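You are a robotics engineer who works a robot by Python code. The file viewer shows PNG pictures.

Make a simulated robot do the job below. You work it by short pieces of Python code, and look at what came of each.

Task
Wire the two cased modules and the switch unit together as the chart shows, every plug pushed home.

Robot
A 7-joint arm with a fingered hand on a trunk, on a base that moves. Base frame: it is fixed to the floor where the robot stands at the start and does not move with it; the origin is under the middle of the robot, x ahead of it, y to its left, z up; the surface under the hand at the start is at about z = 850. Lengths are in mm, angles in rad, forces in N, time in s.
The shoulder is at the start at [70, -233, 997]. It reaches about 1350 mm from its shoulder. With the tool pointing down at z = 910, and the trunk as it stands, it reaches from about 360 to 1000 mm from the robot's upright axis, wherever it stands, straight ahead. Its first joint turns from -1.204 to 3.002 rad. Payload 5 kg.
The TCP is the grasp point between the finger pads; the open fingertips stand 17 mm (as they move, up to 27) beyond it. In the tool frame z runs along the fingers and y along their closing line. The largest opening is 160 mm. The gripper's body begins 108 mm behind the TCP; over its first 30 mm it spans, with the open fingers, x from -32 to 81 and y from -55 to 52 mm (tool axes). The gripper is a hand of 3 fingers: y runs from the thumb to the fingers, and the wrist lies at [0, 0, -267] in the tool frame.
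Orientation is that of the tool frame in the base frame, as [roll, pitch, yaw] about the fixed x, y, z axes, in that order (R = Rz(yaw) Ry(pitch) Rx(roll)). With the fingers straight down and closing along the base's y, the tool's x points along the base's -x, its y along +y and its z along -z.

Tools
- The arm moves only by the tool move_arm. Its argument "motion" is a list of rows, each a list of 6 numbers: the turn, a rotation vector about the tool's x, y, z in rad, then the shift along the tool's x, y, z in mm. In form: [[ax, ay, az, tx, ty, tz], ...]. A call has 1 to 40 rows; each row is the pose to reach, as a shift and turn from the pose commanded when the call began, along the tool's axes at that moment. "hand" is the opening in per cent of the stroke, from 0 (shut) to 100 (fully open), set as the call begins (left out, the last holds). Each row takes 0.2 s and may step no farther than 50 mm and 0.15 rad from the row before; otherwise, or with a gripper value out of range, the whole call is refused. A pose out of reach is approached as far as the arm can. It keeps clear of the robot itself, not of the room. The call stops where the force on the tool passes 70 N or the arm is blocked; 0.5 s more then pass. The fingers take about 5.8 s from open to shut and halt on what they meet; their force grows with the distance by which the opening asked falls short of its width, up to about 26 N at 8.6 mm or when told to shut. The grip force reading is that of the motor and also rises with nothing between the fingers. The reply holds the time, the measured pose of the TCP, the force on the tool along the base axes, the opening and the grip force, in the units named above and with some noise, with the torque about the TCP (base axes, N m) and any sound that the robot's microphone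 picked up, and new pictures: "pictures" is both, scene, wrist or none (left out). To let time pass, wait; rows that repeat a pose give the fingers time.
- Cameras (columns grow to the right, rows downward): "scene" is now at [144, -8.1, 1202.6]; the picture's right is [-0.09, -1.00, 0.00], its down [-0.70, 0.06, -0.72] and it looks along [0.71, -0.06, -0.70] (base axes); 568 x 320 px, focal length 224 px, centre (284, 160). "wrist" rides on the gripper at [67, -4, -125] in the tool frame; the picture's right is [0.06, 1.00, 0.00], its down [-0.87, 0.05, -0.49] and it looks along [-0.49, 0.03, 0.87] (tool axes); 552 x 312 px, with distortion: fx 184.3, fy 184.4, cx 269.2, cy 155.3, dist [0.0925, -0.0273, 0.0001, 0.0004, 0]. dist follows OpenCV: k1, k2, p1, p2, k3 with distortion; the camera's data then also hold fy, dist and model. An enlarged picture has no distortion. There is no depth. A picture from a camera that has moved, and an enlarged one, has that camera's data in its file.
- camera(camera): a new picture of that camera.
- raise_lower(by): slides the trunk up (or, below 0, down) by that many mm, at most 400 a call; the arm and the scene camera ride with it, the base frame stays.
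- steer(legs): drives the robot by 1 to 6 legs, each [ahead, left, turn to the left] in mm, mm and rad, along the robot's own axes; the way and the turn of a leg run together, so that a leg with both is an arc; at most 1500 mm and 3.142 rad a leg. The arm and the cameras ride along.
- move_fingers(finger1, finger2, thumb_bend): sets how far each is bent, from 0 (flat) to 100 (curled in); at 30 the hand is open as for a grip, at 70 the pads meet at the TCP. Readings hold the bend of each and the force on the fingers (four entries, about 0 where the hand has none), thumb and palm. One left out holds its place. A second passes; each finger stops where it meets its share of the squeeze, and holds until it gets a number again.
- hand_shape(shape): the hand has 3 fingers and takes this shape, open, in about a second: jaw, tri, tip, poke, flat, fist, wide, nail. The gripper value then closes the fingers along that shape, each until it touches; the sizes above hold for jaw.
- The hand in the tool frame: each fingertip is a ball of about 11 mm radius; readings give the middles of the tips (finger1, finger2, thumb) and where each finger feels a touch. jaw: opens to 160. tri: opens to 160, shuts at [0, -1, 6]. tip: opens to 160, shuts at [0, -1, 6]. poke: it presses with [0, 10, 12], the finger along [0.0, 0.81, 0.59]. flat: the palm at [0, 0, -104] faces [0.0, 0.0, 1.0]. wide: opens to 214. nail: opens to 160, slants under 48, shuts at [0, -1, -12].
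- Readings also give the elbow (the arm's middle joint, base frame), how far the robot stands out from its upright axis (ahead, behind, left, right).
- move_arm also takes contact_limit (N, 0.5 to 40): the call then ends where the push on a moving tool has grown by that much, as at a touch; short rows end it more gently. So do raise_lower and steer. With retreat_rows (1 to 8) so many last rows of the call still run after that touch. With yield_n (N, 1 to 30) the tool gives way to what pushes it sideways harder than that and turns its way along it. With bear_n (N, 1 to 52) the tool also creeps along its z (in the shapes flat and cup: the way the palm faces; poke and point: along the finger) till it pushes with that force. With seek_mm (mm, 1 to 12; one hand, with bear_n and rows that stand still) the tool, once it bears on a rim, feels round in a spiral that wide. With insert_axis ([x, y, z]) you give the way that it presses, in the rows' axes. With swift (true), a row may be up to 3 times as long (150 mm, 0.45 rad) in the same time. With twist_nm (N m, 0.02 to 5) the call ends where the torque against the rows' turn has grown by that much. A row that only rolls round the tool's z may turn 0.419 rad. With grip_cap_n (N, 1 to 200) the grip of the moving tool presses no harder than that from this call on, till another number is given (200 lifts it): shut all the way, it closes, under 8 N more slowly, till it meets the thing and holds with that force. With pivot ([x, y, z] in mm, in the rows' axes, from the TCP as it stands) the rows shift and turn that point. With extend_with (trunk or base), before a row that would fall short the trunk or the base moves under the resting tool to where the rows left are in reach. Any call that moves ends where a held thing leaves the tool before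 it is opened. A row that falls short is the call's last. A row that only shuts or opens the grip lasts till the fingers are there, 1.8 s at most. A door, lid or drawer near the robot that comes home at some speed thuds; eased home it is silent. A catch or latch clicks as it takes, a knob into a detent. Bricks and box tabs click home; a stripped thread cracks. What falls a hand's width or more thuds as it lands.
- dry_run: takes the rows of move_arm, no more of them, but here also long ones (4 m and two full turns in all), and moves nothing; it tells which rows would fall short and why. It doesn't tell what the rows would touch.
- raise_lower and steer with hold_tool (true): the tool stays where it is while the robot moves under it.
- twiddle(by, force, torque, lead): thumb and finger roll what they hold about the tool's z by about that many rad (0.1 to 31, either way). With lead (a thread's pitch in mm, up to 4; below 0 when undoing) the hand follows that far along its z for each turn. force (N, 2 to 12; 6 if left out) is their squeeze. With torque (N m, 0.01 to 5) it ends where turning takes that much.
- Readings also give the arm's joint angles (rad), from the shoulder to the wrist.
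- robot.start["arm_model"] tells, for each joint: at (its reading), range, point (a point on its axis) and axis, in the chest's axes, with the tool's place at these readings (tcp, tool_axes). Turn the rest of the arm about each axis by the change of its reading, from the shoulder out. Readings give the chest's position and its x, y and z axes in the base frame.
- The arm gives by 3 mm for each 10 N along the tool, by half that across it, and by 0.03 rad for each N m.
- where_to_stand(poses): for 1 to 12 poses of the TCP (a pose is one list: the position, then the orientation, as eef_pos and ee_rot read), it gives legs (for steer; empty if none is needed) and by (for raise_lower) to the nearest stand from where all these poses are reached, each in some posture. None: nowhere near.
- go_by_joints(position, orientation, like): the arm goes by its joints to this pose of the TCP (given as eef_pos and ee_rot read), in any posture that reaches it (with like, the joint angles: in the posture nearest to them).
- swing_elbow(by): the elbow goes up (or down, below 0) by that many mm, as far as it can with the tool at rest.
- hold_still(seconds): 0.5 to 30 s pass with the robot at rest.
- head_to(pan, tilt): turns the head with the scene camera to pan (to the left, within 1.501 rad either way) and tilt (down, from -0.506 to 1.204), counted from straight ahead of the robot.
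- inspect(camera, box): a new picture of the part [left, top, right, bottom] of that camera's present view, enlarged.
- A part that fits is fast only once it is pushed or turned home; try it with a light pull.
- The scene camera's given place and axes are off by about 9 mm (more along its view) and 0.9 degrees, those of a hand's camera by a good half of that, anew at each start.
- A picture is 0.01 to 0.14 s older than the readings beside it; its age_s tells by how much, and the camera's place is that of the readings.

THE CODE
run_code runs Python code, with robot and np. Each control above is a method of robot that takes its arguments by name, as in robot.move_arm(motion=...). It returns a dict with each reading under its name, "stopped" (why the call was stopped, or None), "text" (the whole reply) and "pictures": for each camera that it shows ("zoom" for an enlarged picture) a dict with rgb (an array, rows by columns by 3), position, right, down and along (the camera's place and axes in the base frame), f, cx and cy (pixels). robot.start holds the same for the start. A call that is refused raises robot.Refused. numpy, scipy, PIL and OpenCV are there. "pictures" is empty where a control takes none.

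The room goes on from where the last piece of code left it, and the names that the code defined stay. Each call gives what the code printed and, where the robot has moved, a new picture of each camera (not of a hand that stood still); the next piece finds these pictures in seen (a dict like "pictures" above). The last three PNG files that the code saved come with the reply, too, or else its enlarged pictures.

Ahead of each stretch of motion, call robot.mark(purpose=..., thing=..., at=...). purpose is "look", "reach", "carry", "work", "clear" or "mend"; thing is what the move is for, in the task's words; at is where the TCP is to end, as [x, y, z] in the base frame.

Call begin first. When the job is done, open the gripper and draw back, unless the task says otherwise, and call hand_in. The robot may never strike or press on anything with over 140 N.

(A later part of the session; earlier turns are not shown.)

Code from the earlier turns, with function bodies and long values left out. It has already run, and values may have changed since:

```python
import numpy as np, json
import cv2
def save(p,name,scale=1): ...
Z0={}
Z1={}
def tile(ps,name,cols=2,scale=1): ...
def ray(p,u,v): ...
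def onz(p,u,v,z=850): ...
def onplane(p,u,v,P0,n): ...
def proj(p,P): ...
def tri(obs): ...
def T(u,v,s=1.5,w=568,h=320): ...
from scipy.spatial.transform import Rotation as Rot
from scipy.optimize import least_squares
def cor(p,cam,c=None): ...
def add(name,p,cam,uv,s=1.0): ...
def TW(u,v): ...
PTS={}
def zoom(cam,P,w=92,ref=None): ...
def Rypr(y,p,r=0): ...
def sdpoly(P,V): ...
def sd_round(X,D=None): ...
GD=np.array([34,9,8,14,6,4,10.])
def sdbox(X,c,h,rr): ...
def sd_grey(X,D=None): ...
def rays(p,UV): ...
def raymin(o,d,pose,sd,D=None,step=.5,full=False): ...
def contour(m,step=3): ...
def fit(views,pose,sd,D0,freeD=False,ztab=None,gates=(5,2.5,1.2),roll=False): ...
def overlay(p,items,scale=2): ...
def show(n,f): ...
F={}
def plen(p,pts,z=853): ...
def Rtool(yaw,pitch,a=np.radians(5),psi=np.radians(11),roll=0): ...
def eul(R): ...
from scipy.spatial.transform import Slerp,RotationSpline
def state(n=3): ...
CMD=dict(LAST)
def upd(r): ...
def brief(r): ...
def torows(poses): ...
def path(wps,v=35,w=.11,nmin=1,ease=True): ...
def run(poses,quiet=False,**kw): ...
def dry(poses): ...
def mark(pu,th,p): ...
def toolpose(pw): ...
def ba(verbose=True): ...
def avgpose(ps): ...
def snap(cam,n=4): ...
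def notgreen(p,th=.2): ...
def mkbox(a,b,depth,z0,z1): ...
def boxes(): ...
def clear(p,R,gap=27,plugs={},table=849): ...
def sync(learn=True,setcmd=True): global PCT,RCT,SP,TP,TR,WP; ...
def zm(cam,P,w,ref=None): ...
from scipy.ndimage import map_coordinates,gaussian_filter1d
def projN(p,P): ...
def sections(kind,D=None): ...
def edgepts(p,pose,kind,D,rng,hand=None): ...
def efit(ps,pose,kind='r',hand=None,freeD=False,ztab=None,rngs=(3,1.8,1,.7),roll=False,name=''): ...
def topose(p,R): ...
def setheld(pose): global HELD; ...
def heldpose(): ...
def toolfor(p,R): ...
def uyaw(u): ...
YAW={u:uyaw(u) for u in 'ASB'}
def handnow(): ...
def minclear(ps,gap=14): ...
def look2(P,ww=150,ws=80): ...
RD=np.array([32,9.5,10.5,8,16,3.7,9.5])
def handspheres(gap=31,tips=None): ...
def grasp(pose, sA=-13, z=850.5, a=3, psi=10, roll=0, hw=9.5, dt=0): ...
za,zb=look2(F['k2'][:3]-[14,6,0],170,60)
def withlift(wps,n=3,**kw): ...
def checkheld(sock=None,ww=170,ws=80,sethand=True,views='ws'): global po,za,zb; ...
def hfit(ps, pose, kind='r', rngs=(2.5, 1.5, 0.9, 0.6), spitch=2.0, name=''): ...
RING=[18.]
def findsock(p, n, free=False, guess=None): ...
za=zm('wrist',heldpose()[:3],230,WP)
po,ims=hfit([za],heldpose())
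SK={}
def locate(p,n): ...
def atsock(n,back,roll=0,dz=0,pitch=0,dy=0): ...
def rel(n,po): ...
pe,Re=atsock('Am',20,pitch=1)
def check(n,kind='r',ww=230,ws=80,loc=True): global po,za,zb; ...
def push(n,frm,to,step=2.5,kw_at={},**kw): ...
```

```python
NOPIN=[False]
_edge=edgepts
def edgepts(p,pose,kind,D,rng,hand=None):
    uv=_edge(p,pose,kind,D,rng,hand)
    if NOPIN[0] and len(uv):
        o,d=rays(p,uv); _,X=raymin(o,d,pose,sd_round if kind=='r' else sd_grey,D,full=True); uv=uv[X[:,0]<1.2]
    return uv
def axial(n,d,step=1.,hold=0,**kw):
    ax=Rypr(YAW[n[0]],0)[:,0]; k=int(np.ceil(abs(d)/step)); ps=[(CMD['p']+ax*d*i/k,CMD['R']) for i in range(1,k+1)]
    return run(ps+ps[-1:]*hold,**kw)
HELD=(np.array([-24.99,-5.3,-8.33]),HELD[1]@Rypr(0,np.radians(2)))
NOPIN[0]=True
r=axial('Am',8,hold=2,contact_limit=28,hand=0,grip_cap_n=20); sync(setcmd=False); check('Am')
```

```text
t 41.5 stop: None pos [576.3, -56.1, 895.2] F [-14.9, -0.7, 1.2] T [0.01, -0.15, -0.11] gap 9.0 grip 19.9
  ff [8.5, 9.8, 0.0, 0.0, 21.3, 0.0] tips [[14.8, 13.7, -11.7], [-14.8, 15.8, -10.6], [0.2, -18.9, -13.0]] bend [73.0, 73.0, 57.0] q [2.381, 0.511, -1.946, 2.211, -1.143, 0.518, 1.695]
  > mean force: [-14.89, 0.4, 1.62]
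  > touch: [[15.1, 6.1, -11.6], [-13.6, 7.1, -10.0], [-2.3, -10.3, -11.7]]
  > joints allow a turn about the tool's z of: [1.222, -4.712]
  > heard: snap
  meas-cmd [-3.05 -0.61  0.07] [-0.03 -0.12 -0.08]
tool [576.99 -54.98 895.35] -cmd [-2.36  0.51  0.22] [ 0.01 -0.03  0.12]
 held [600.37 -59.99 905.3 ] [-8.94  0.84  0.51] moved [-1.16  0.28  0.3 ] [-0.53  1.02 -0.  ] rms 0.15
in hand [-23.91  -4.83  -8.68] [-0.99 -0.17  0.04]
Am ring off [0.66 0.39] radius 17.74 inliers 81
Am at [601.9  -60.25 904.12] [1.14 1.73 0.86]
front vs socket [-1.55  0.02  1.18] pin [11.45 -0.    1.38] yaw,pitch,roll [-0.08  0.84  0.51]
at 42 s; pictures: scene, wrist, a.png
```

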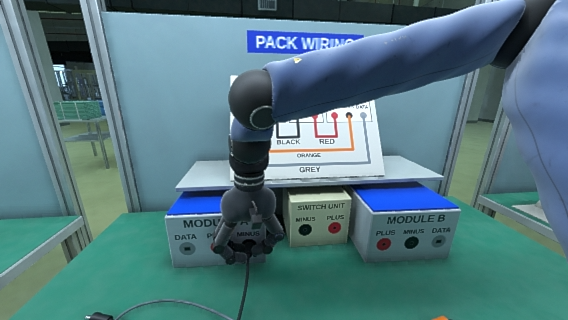

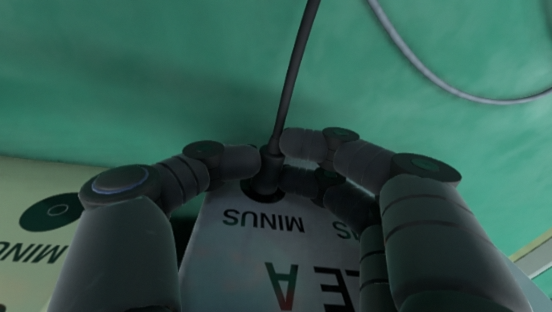

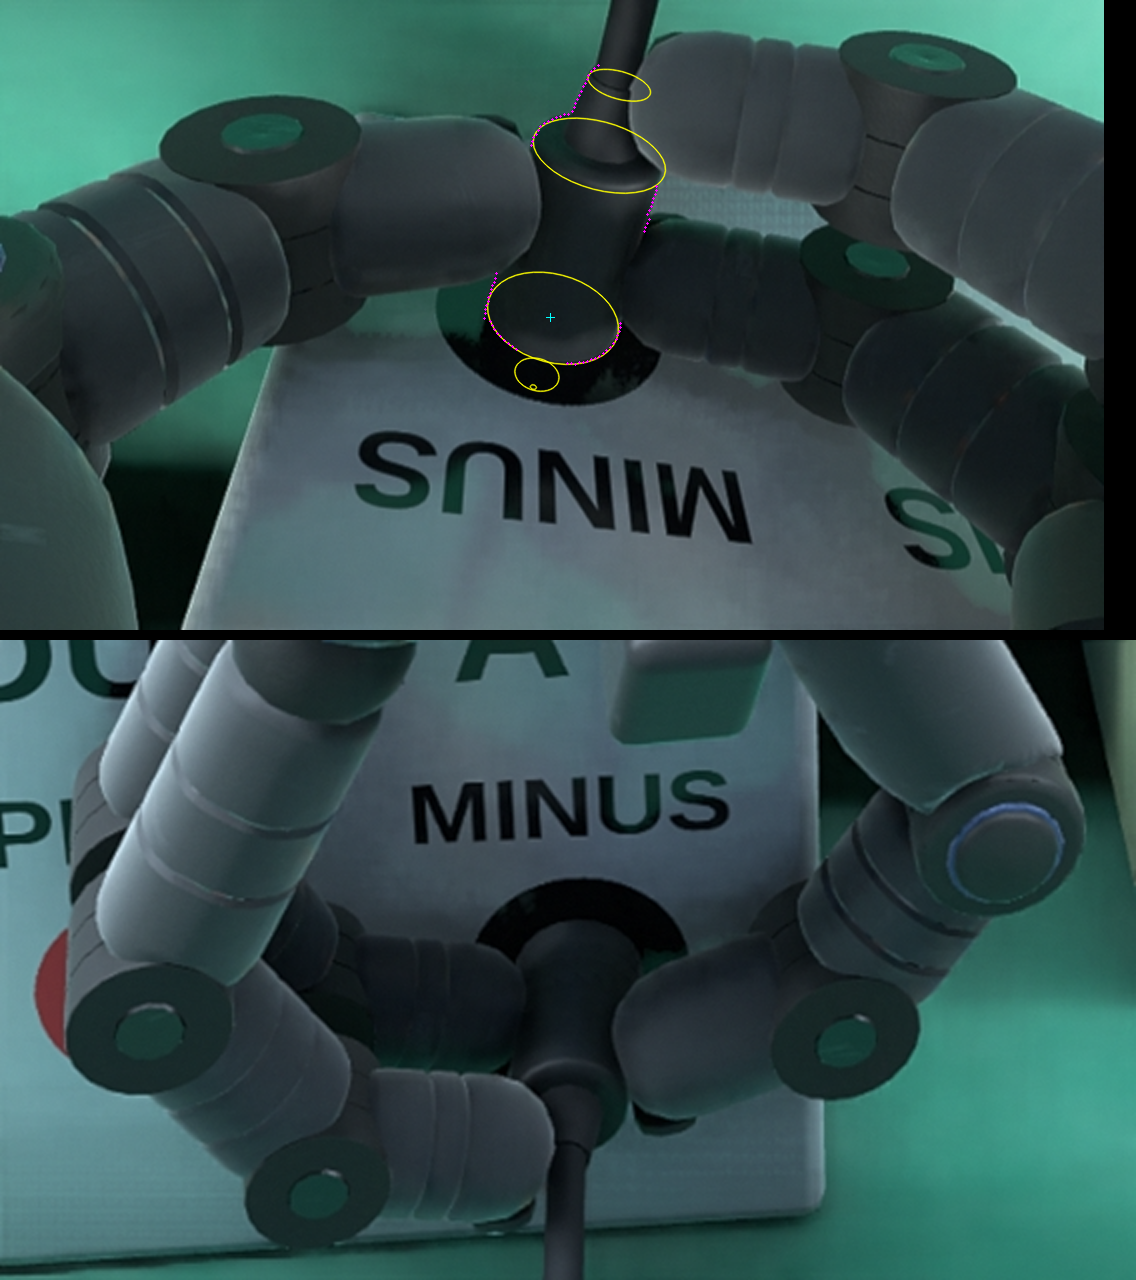

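```python
mark('work','first plug of the black lead: light pull',CMD['p']+[-4.5,.7,0])
r=axial('Am',-4.6,step=2.4,hold=3); sync(setcmd=False); check('Am')
zs=robot.inspect(camera='scene',box=[60,220,280,320])['pictures']['zoom']; save(zs,'b.png',2)
print(onz(cor(SP,'scene'),98,317,860))
```

```text
t 42.6 stop: None pos [574.6, -56.8, 895.1] F [1.8, -2.5, 1.5] T [0.03, 0.04, -0.05] gap 9.0 grip 19.8
  ff [7.5, 9.3, 0.0, 0.1, 20.2, 0.0] tips [[14.8, 13.7, -11.7], [-14.8, 15.8, -10.6], [0.2, -18.9, -13.0]] bend [73.0, 73.0, 57.0] q [2.382, 0.511, -1.941, 2.213, -1.143, 0.52, 1.698]
  > mean force: [0.73, -2.31, 1.3]
  > touch: [[15.2, 6.1, -10.4], [-14.3, 7.3, -10.8], [-2.3, -10.5, -10.7]]
  > joints allow a turn about the tool's z of: [1.222, -4.712]
  meas-cmd [-0.21 -2.02 -0.03] [ 0.02 -0.01 -0.13]
tool [576.28 -54.92 895.49] -cmd [ 1.47 -0.14  0.36] [0.04 0.08 0.05]
 held [600.18 -60.06 905.62] [-9.14  1.34  0.53] moved [ 0.53 -0.01  0.21] [-0.12  0.61  0.  ] rms 0.13
in hand [-24.44  -4.92  -8.87] [-0.99 -0.17  0.03]
Am ring off [ 0.12 -0.56] radius 18.4 inliers 83
Am at [599.73 -60.3  905.93] [-1.02  1.68  2.68]
front vs socket [ 0.41  0.3  -0.32] pin [13.4   0.24 -0.01] yaw,pitch,roll [-0.27  1.34  0.53]
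[526.28 218.79 860.  ]
at 43 s; pictures: scene, wrist, a.png, b.png
```

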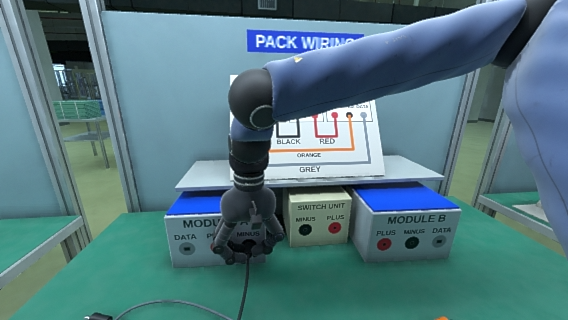

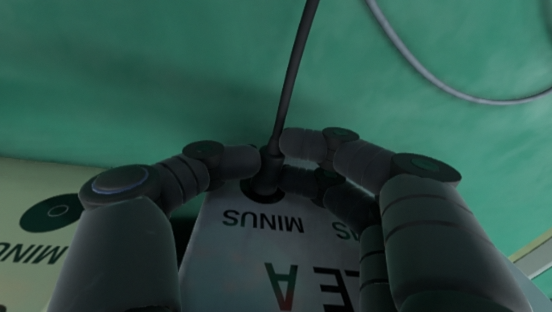

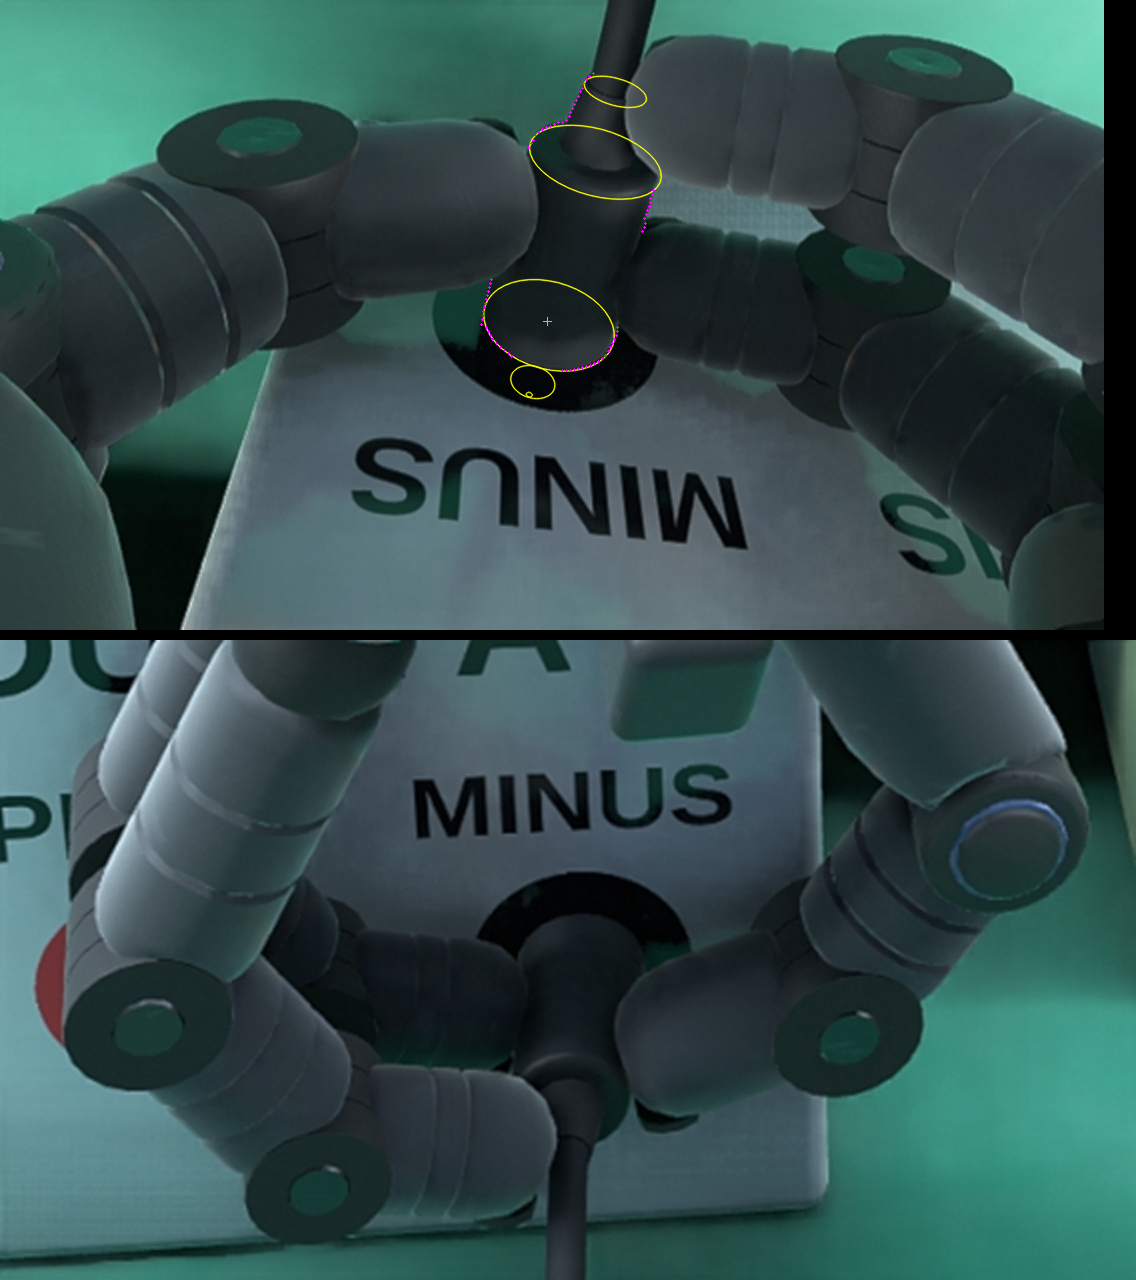

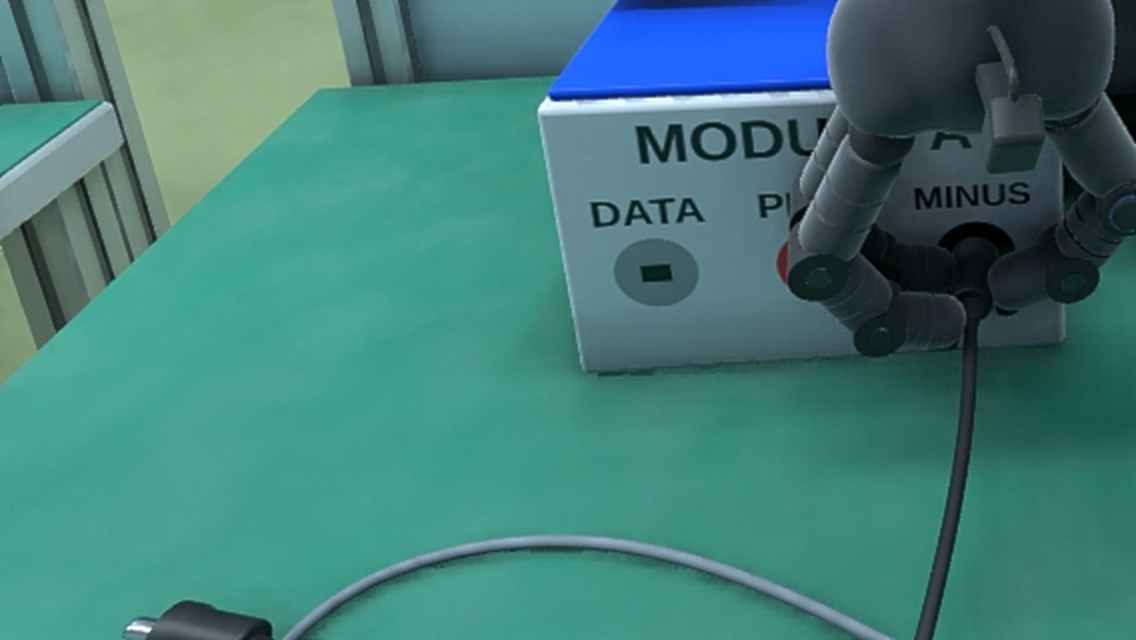

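```python
r=axial('Am',-1.1,step=2,hold=2); sync(setcmd=False); check('Am')
mark('look','second plug of the black lead',CMD['p'])
r=robot.head_to(pan=-0.087,tilt=0.771); upd(r); sync(setcmd=False)
zs=robot.inspect(camera='scene',box=[120,125,340,249])['pictures']['zoom']; save(zs,'b.png',2)
```

```text
t 43.3 stop: None pos [574.4, -56.6, 894.9] F [6.1, -3.5, 3.6] T [0.06, 0.09, -0.01] gap 9.0 grip 19.9
  ff [7.3, 9.6, 0.0, 0.0, 20.9, 0.0] tips [[14.8, 13.7, -11.7], [-14.8, 15.8, -10.6], [0.2, -18.9, -13.0]] bend [73.0, 73.0, 57.0] q [2.382, 0.511, -1.941, 2.215, -1.143, 0.52, 1.7]
  > mean force: [5.76, -3.2, 2.51]
  > touch: [[14.9, 5.4, -10.4], [-13.9, 7.4, -9.3], [-2.3, -9.8, -11.1]]
  > joints allow a turn about the tool's z of: [1.222, -4.712]
  meas-cmd [ 0.68 -1.99 -0.23] [ 0.02  0.11 -0.13]
tool [575.62 -55.09 894.5 ] -cmd [ 1.9  -0.48 -0.63] [-0.04  0.07 -0.1 ]
 held [599.75 -60.27 904.75] [-9.4   1.73  0.45] moved [0.25 0.05 0.12] [-0.12  0.37  0.  ] rms 0.14
in hand [-24.69  -4.92  -8.98] [-0.99 -0.17  0.02]
Am ring off [-0.28 -1.31] radius 18.1 inliers 79
Am at [599.14 -60.61 905.21] [-1.61  1.37  1.96]
front vs socket [ 0.55  0.43 -0.46] pin [13.54  0.31 -0.07] yaw,pitch,roll [-0.53  1.73  0.45]
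tool [575.57 -55.17 894.49] -cmd [ 1.85 -0.56 -0.64] [-0.03  0.08 -0.1 ]
at 45 s; pictures: scene, wrist, a.png, b.png
```

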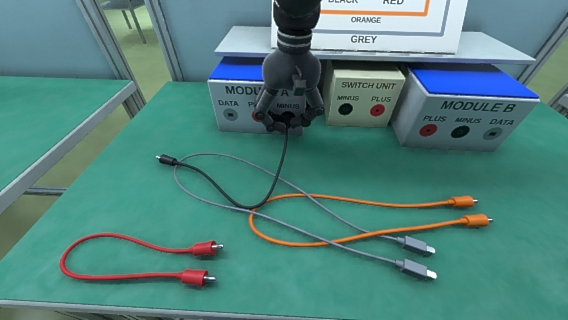

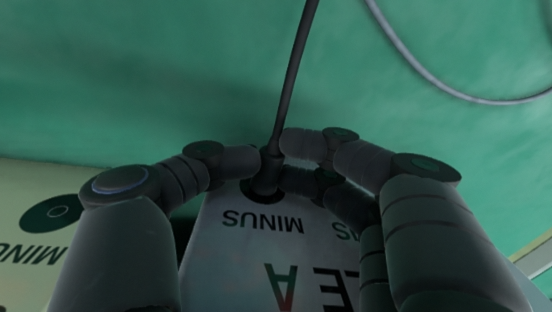

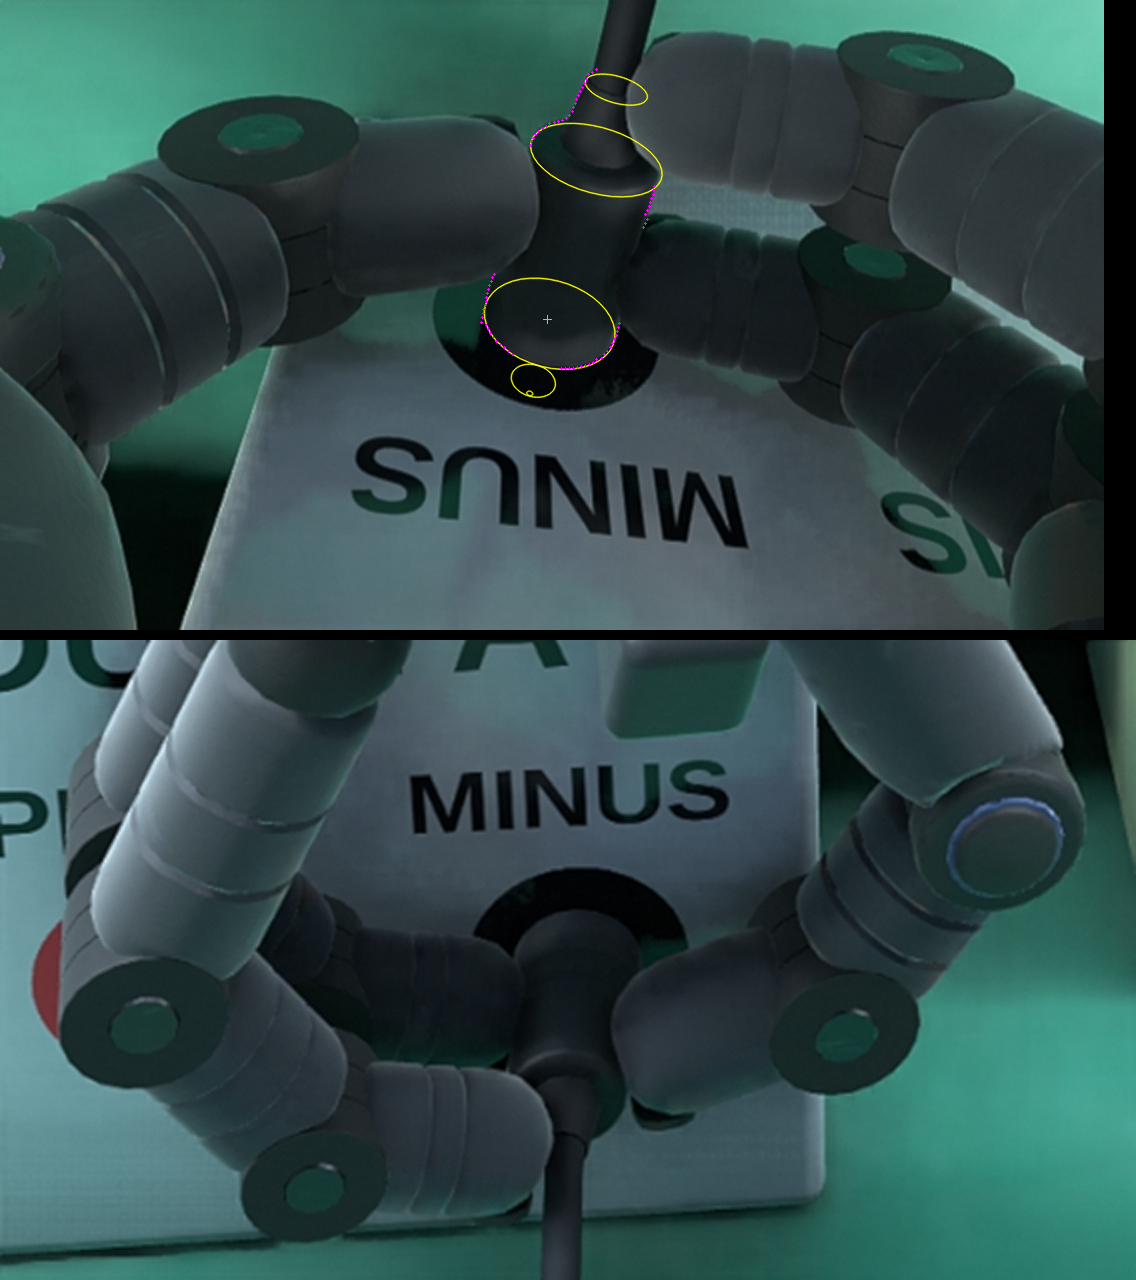

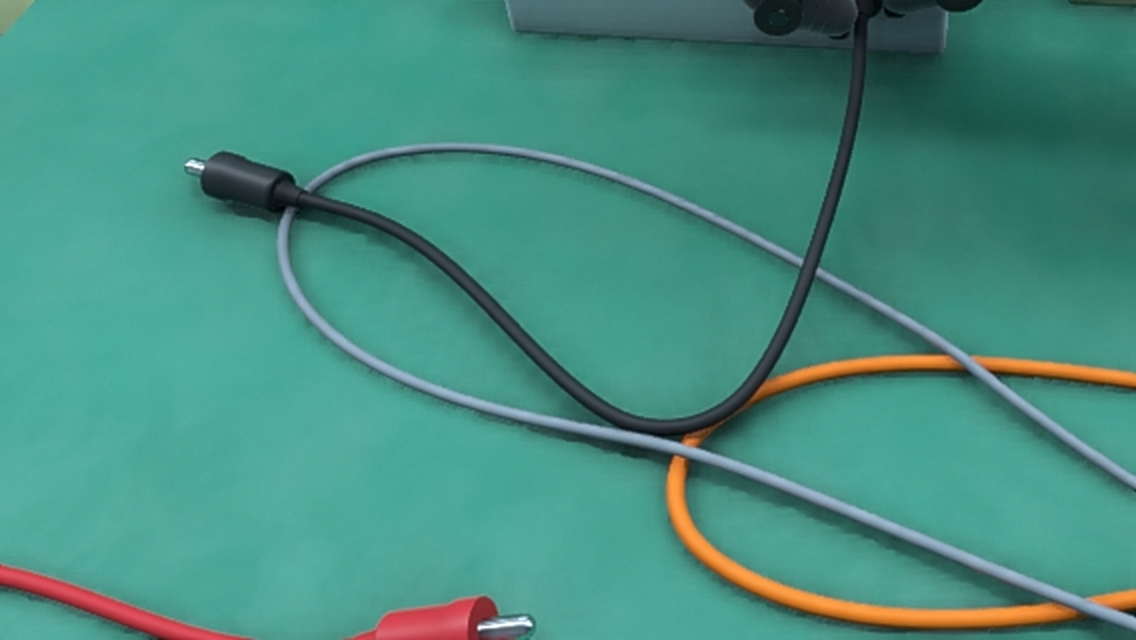

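```python
IN={'Am':(np.r_[600.3,-60.3,904.7,YAW['A'],0,0],'r')}
NOPIN[0]=False
zs=cor(zs,'scene')
a=onz(zs,215/2,172/2,861); b=onz(zs,282/2,191/2,859)
zb=zm('scene',(a+b)/2,70,SP)
F['k1'],ims=efit([zb],np.r_[a,np.arctan2(*(a-b)[[1,0]]),.05,0],ztab=849.5,name='k1')
def inplug(pose,P): return Rypr(pose[3],0).T@(np.array(P)-pose[:3])
for q in [(400,150),(350,163),(315,183),(290,212),(283,245),(295,295),(325,330)]: print(inplug(F['k1'],onz(zs,q[0]/2,q[1]/2,852)))
tile(ims,'a.png',1)
gp,gR=grasp(F['k1'],a=3,roll=1.5,z=850); ax=Rypr(F['k1'][3],0)[:,0]
def leave(n,up=40,back=10):
    ax=Rypr(YAW[n[0]],0)[:,0]; p0=TP+TR@[0,-2,0]
    return [(TP,CMD['R']),(TP+TR@[0,-1,0],CMD['R']),(p0,CMD['R']),(p0-ax*1,CMD['R']),(p0-ax*3+[0,0,6],CMD['R'])],(p0-ax*back+[0,0,up],CMD['R'])
def chain(pre,wps,**kw):
    c=dict(CMD); CMD.update(p=pre[-1][0],R=pre[-1][1]); ps=path(wps,**kw); CMD.update(c); return list(pre)+ps
def sl(Ra,Rb,t): return Slerp([0,1],Rot.from_matrix([Ra,Rb]))(t).as_matrix()
pre,w0=leave('Am'); hov=gp+ax*24+[0,0,35]
ps=chain(pre,[w0,([505,0,950],sl(TR,gR,.2)),([480,140,935],sl(TR,gR,.7)),(hov,gR)])
dry(ps); print(minclear(ps,31))
```

```text
k1 [524.35 225.95 859.33] [65.98  0.61 -0.  ] [32.   9.5 10.5  8.  16.   3.7  9.5] 0.18 [164]
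[-57.37 -45.61  -7.33]
[-41.41 -30.87  -7.33]
[-34.83 -15.02  -7.33]
[-36.03   3.29  -7.33]
[-45.7   20.07  -7.33]
[-67.86  40.8   -7.33]
[-90.25  51.56  -7.33]
21 rows; every row is in reach
fingertips at the last pose, as now bent (base frame): [[508.0, 214.0, 894.0], [515.0, 243.0, 895.0], [543.0, 220.0, 895.0]]
[7.0, 6.8, 6.7, 7.7, 9.7, 10.5, 14.9, 31.2, 55.6, 99, 99, 99, 99, 99, 99, 99, 99, 99, 99, 99, 99]
at 45 s; pictures: scene, wrist, a.png
```

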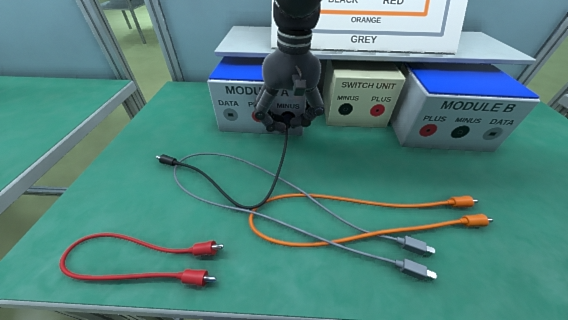

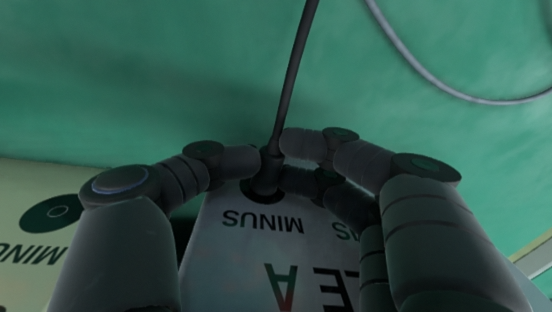

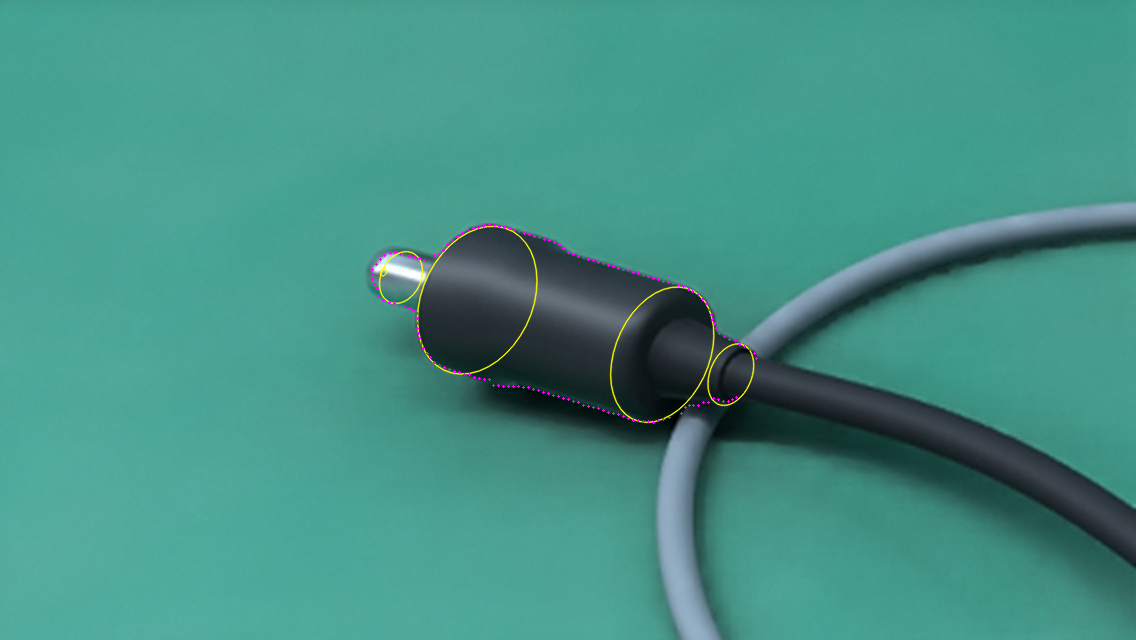

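```python
hov=gp+ax*18+[0,0,35]
ps=chain(pre,[w0,([505,0,950],sl(TR,gR,.2)),([480,140,935],sl(TR,gR,.7)),(hov,gR)])
mark('clear','first plug of the black lead',ps[6][0])
r=run(ps[:7],hand=19.5,quiet=True); print(r['stopped'])
mark('reach','second plug of the black lead',gp)
if not r['stopped']: r=run(ps[7:])
sync()
def refit(k,kind='r',ww=150,ws=70,views='ws',**kw):
    global za,zb
    c=F[k][:3]+Rypr(*F[k][3:])@[-14,0,0]; za,zb=look2(c,ww,ws); vs=[p for p,c_ in zip((za,zb),'ws') if c_ in views]
    F[k],ims=efit(vs,F[k],kind,hand=handnow(),ztab=849.5,name=k,**kw); tile(ims+([overlay(zb,[(F[k],kind)])] if views=='w' else []),'a.png',1)
refit('k1',views='w',rngs=(4,2.5,1.2,.7))
save(zm('scene',PTS['Am'],80,SP),'b.png',2)
```

```text
None
t 49.7 stop: None pos [525.3, 221.6, 882.4] F [0.4, -0.8, -0.1] T [-0.01, -0.01, -0.02] gap 31.8 grip 0.1
  ff [0.0, 0.0, 0.0, 0.0, 0.0, 0.1] tips [[15.9, 27.1, -12.0], [-14.5, 25.7, -12.1], [-0.5, -27.6, -12.9]] bend [67.0, 67.0, 53.0] q [2.37, 0.028, -1.861, 1.96, -0.935, 0.616, 0.712]
  > joints allow a turn about the tool's z of: [2.269, -4.014]
  meas-cmd [ 2.79  1.25 -2.6 ] [-0.4   0.33 -0.01]
tool [525.18 221.91 883.41] -cmd [ 2.67  1.56 -1.59] [-0.4   0.27 -0.01]
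k1 [525.96 227.79 859.89] [66.69  1.84 -0.  ] [32.   9.5 10.5  8.  16.   3.7  9.5] 0.23 [183]
at 50 s; pictures: scene, wrist, a.png, b.png
```

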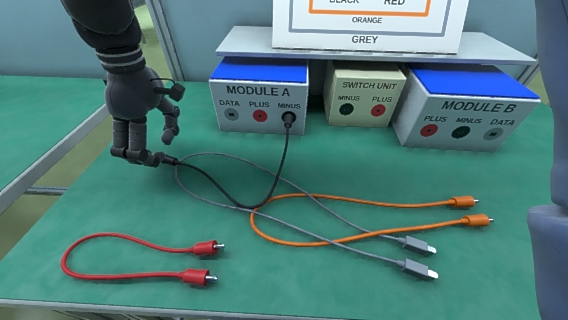

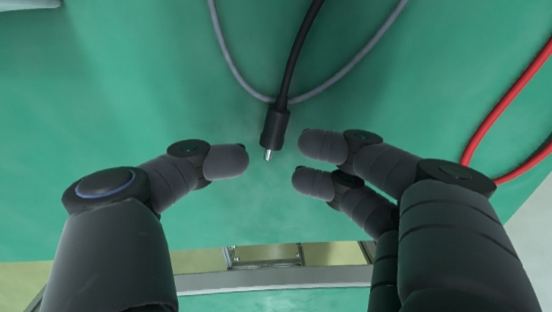

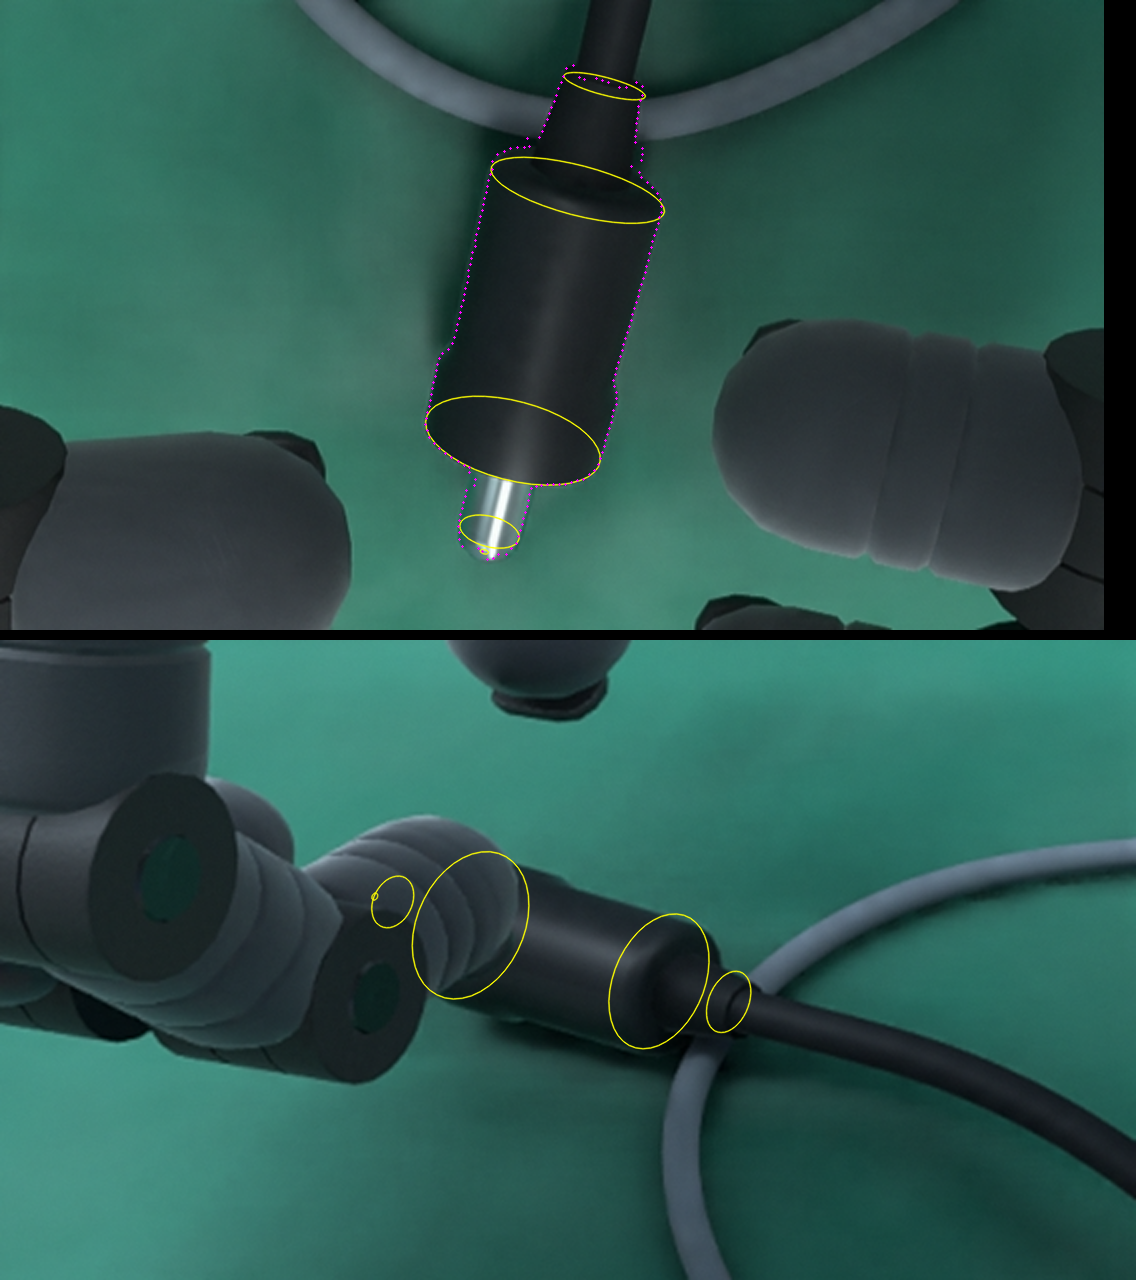

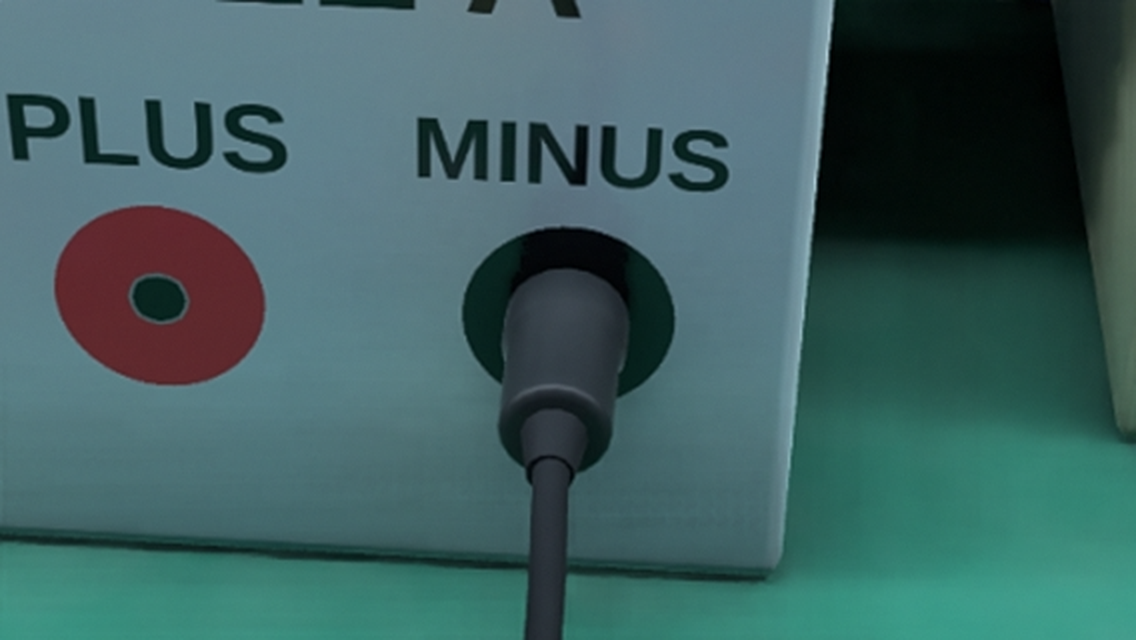

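```python
gp,gR=grasp(F['k1'],a=3.5,roll=1.5,z=850.8); ax=Rypr(F['k1'][3],0)[:,0]
mark('reach','second plug of the black lead',gp)
r=run(path([(gp+ax*18+[0,0,8],gR),(gp+ax*15+[0,0,.5],gR),(gp,gR)],v=9),quiet=True); print(r['stopped'],r['force'],r['eef_pos'])
def pinch(k,kind='r',cap=6):
    global po,za,zb
    r=run([(CMD['p'],CMD['R'])]*2,bear_n=3,quiet=True); print(r['force'],r['eef_pos'])
    r=run([(CMD['p'],CMD['R'])]*3,bear_n=3,hand=0,grip_cap_n=cap); sync()
    za,zb=look2(F[k][:3]+Rypr(*F[k][3:])@[-14,0,0],190,70)
    po,ims=efit([za],F[k],kind,hand=handnow(),ztab=849.5,rngs=(4,2.5,1.2,.7)); tile(ims+[overlay(zb,[(po,kind)])],'a.png',1); setheld(po)
pinch('k1')
```

```text
None [0.4, 1.4, 0.8] [513.9, 204.7, 851.2]
[0.5, 1.2, 2.5] [513.7, 204.3, 851.0]
t 55.1 stop: None pos [515.7, 203.9, 849.0] F [0.4, 1.4, 1.7] T [-0.03, 0.0, -0.02] gap 12.5 grip 5.5
  ff [2.4, 3.7, 0.0, 0.0, 6.1, 0.1] tips [[14.7, 14.6, -11.9], [-15.1, 15.7, -12.6], [0.9, -19.4, -13.8]] bend [73.0, 72.0, 57.0] q [2.337, 0.052, -1.878, 2.037, -0.904, 0.527, 0.74]
  > mean force: [0.32, -0.09, 2.83]
  > touch: [[15.2, 6.6, -10.8], [-13.6, 7.5, -9.6], [-2.2, -9.6, -12.5]]
  > joints allow a turn about the tool's z of: [2.269, -4.014]
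  meas-cmd [0. 0. 0.] [ 0.23 -0.09 -0.27]
tool [514.91 203.63 848.57] -cmd [-0.79 -0.27 -0.43] [ 0.25 -0.2  -0.27]
 [524.45 226.19 859.73] [67.33  1.38 -0.  ] [32.   9.5 10.5  8.  16.   3.7  9.5] 0.14 [95]
in hand [-24.9   -3.83  -9.5 ] [-0.99 -0.16  0.04]
at 55 s; pictures: scene, wrist, a.png
```

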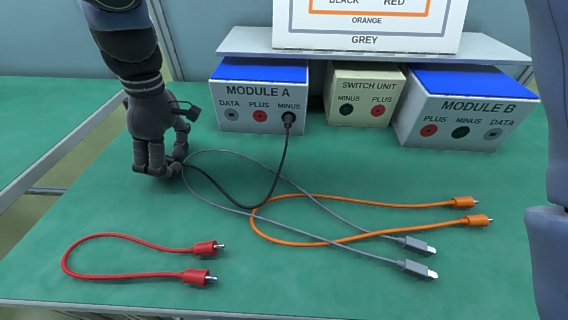

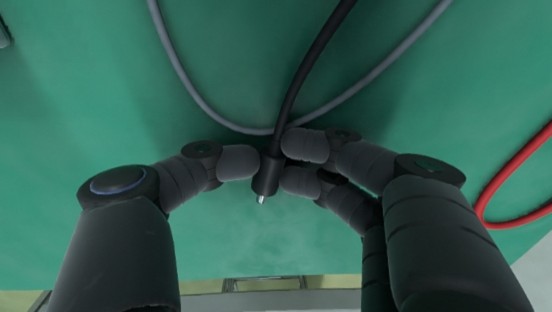

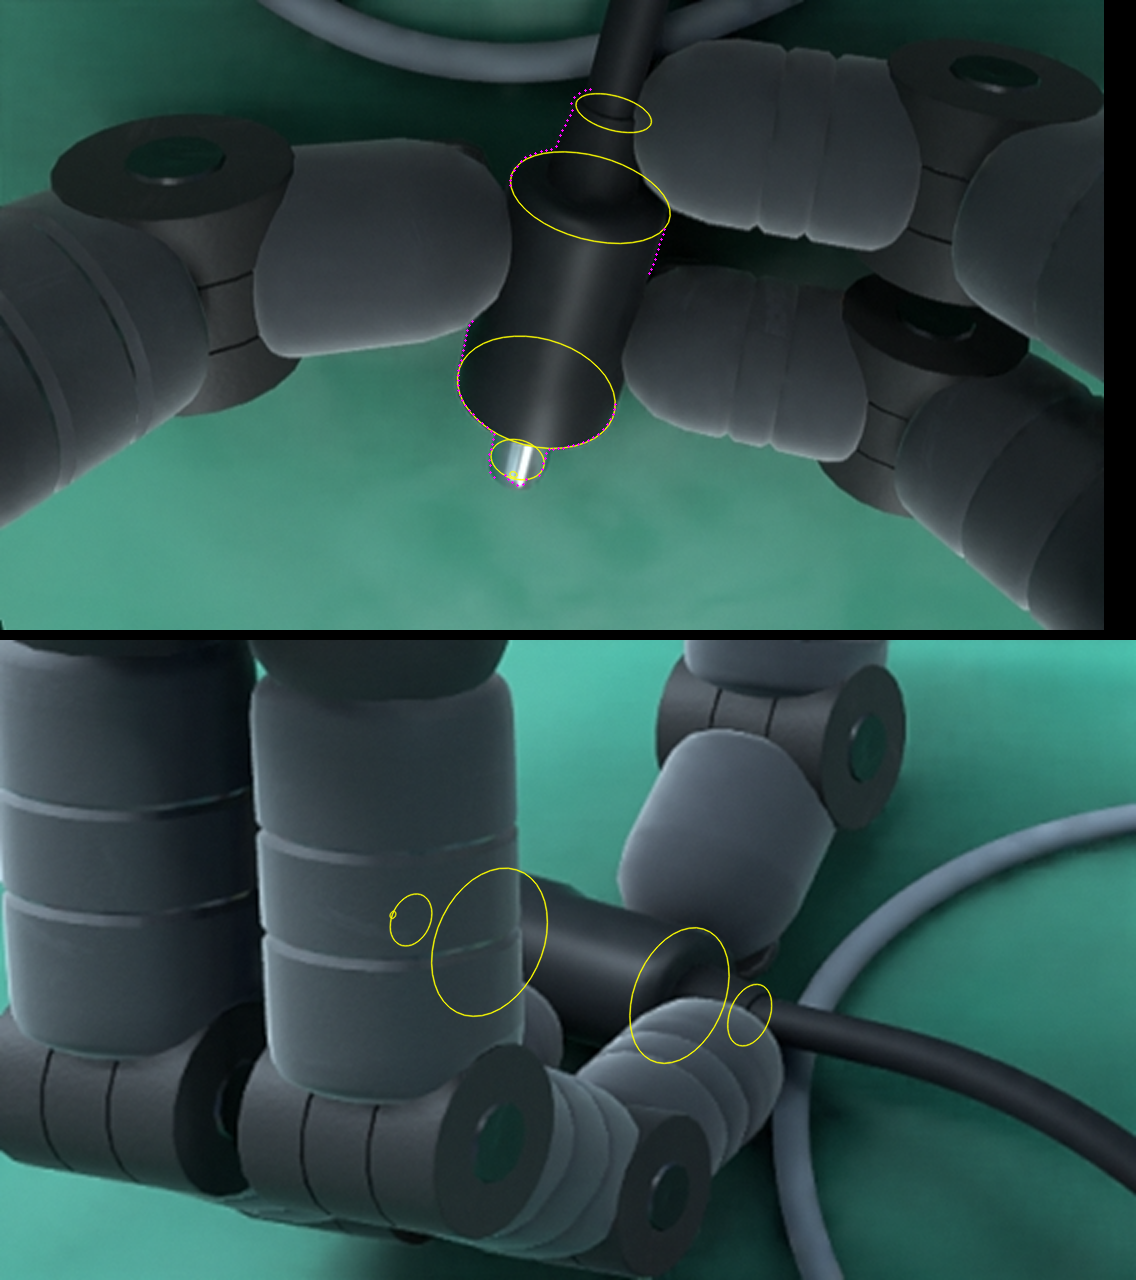

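```python
SK['Sm']=PTS['Sm']+[0,1.2,1.6]
pe,Re=atsock('Sm',24); print(pe,clear(*atsock('Sm',0),31,IN))
ps=withlift([([505,165,925],sl(TR,Re,.2)),([510,70,995],sl(TR,Re,.6)),([520,-50,1015],sl(TR,Re,.9)),([535,-165,970],Re),(pe+[-12,4,6],Re),(pe,Re)],n=2,v=32)
dry(ps); print(minclear(ps,12),[clear(p,R,12,IN).get('Am') for p,R in ps])
mark('carry','second plug of the black lead to switch unit MINUS',pe)
r=run(ps,hand=0,grip_cap_n=10); sync(); check('Sm')
```

```text
[ 579.64 -204.51  893.76] {'A': (19.9, 1), 'S': (3.5, 2), 'B': (56.1, 2), 'shelf': (24.3, 3), 'chart': (42.0, 3), 'table': [42.4, 43.6, 44.4]}
24 rows; every row is in reach
fingertips at the last pose, as now bent (base frame): [[564.0, -189.0, 905.0], [594.0, -188.0, 907.0], [580.0, -224.0, 908.0]]
[99, 99, 99, 99, 59.7, 57.3, 58.0, 99, 99, 99, 99, 99, 99, 99, 99, 58.0, 48.0, 43.5, 39.4, 31.0, 27.3, 26.6, 26.6, 26.9] [None, None, None, None, None, None, None, None, None, None, None, None, None, None, None, None, None, None, None, None, None, None, None, None]
t 60.4 stop: None pos [579.8, -202.2, 895.4] F [0.8, 0.2, -0.4] T [-0.01, 0.0, -0.03] gap 11.4 grip 9.7
  ff [3.3, 5.8, 0.1, 0.0, 9.6, 0.0] tips [[14.7, 14.6, -11.9], [-15.7, 16.1, -11.2], [-0.5, -19.6, -13.8]] bend [73.0, 72.0, 57.0] q [2.503, 0.723, -2.129, 2.251, -1.211, 0.543, 1.422]
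  > touch: [[14.6, 6.1, -11.0], [-13.7, 8.4, -10.0], [-1.9, -10.0, -11.6]]
  > joints allow a turn about the tool's z of: [1.571, -4.363]
  meas-cmd [0.16 2.31 1.64] [-0.01  0.22  0.21]
tool [ 579.97 -203.61  895.22] -cmd [0.32 0.89 1.46] [0.02 0.19 0.21]
 held [ 604.71 -206.91  905.61] [-7.12 -0.4  -0.01] moved [ 0.16  0.11 -0.09] [ 0.49 -0.21 -0.  ] rms 0.18
in hand [-25.07  -3.75  -9.4 ] [-0.99 -0.15  0.05]
Sm ring off [ 0.62 -0.49] radius 17.98 inliers 108
Sm at [ 628.17 -210.63  903.69] [0.24 1.82 0.97]
front vs socket [-23.75   0.49   1.92] pin [-10.75   0.65   1.82] yaw,pitch,roll [ 0.7  -0.4  -0.01]
at 60 s; pictures: scene, wrist, a.png
```

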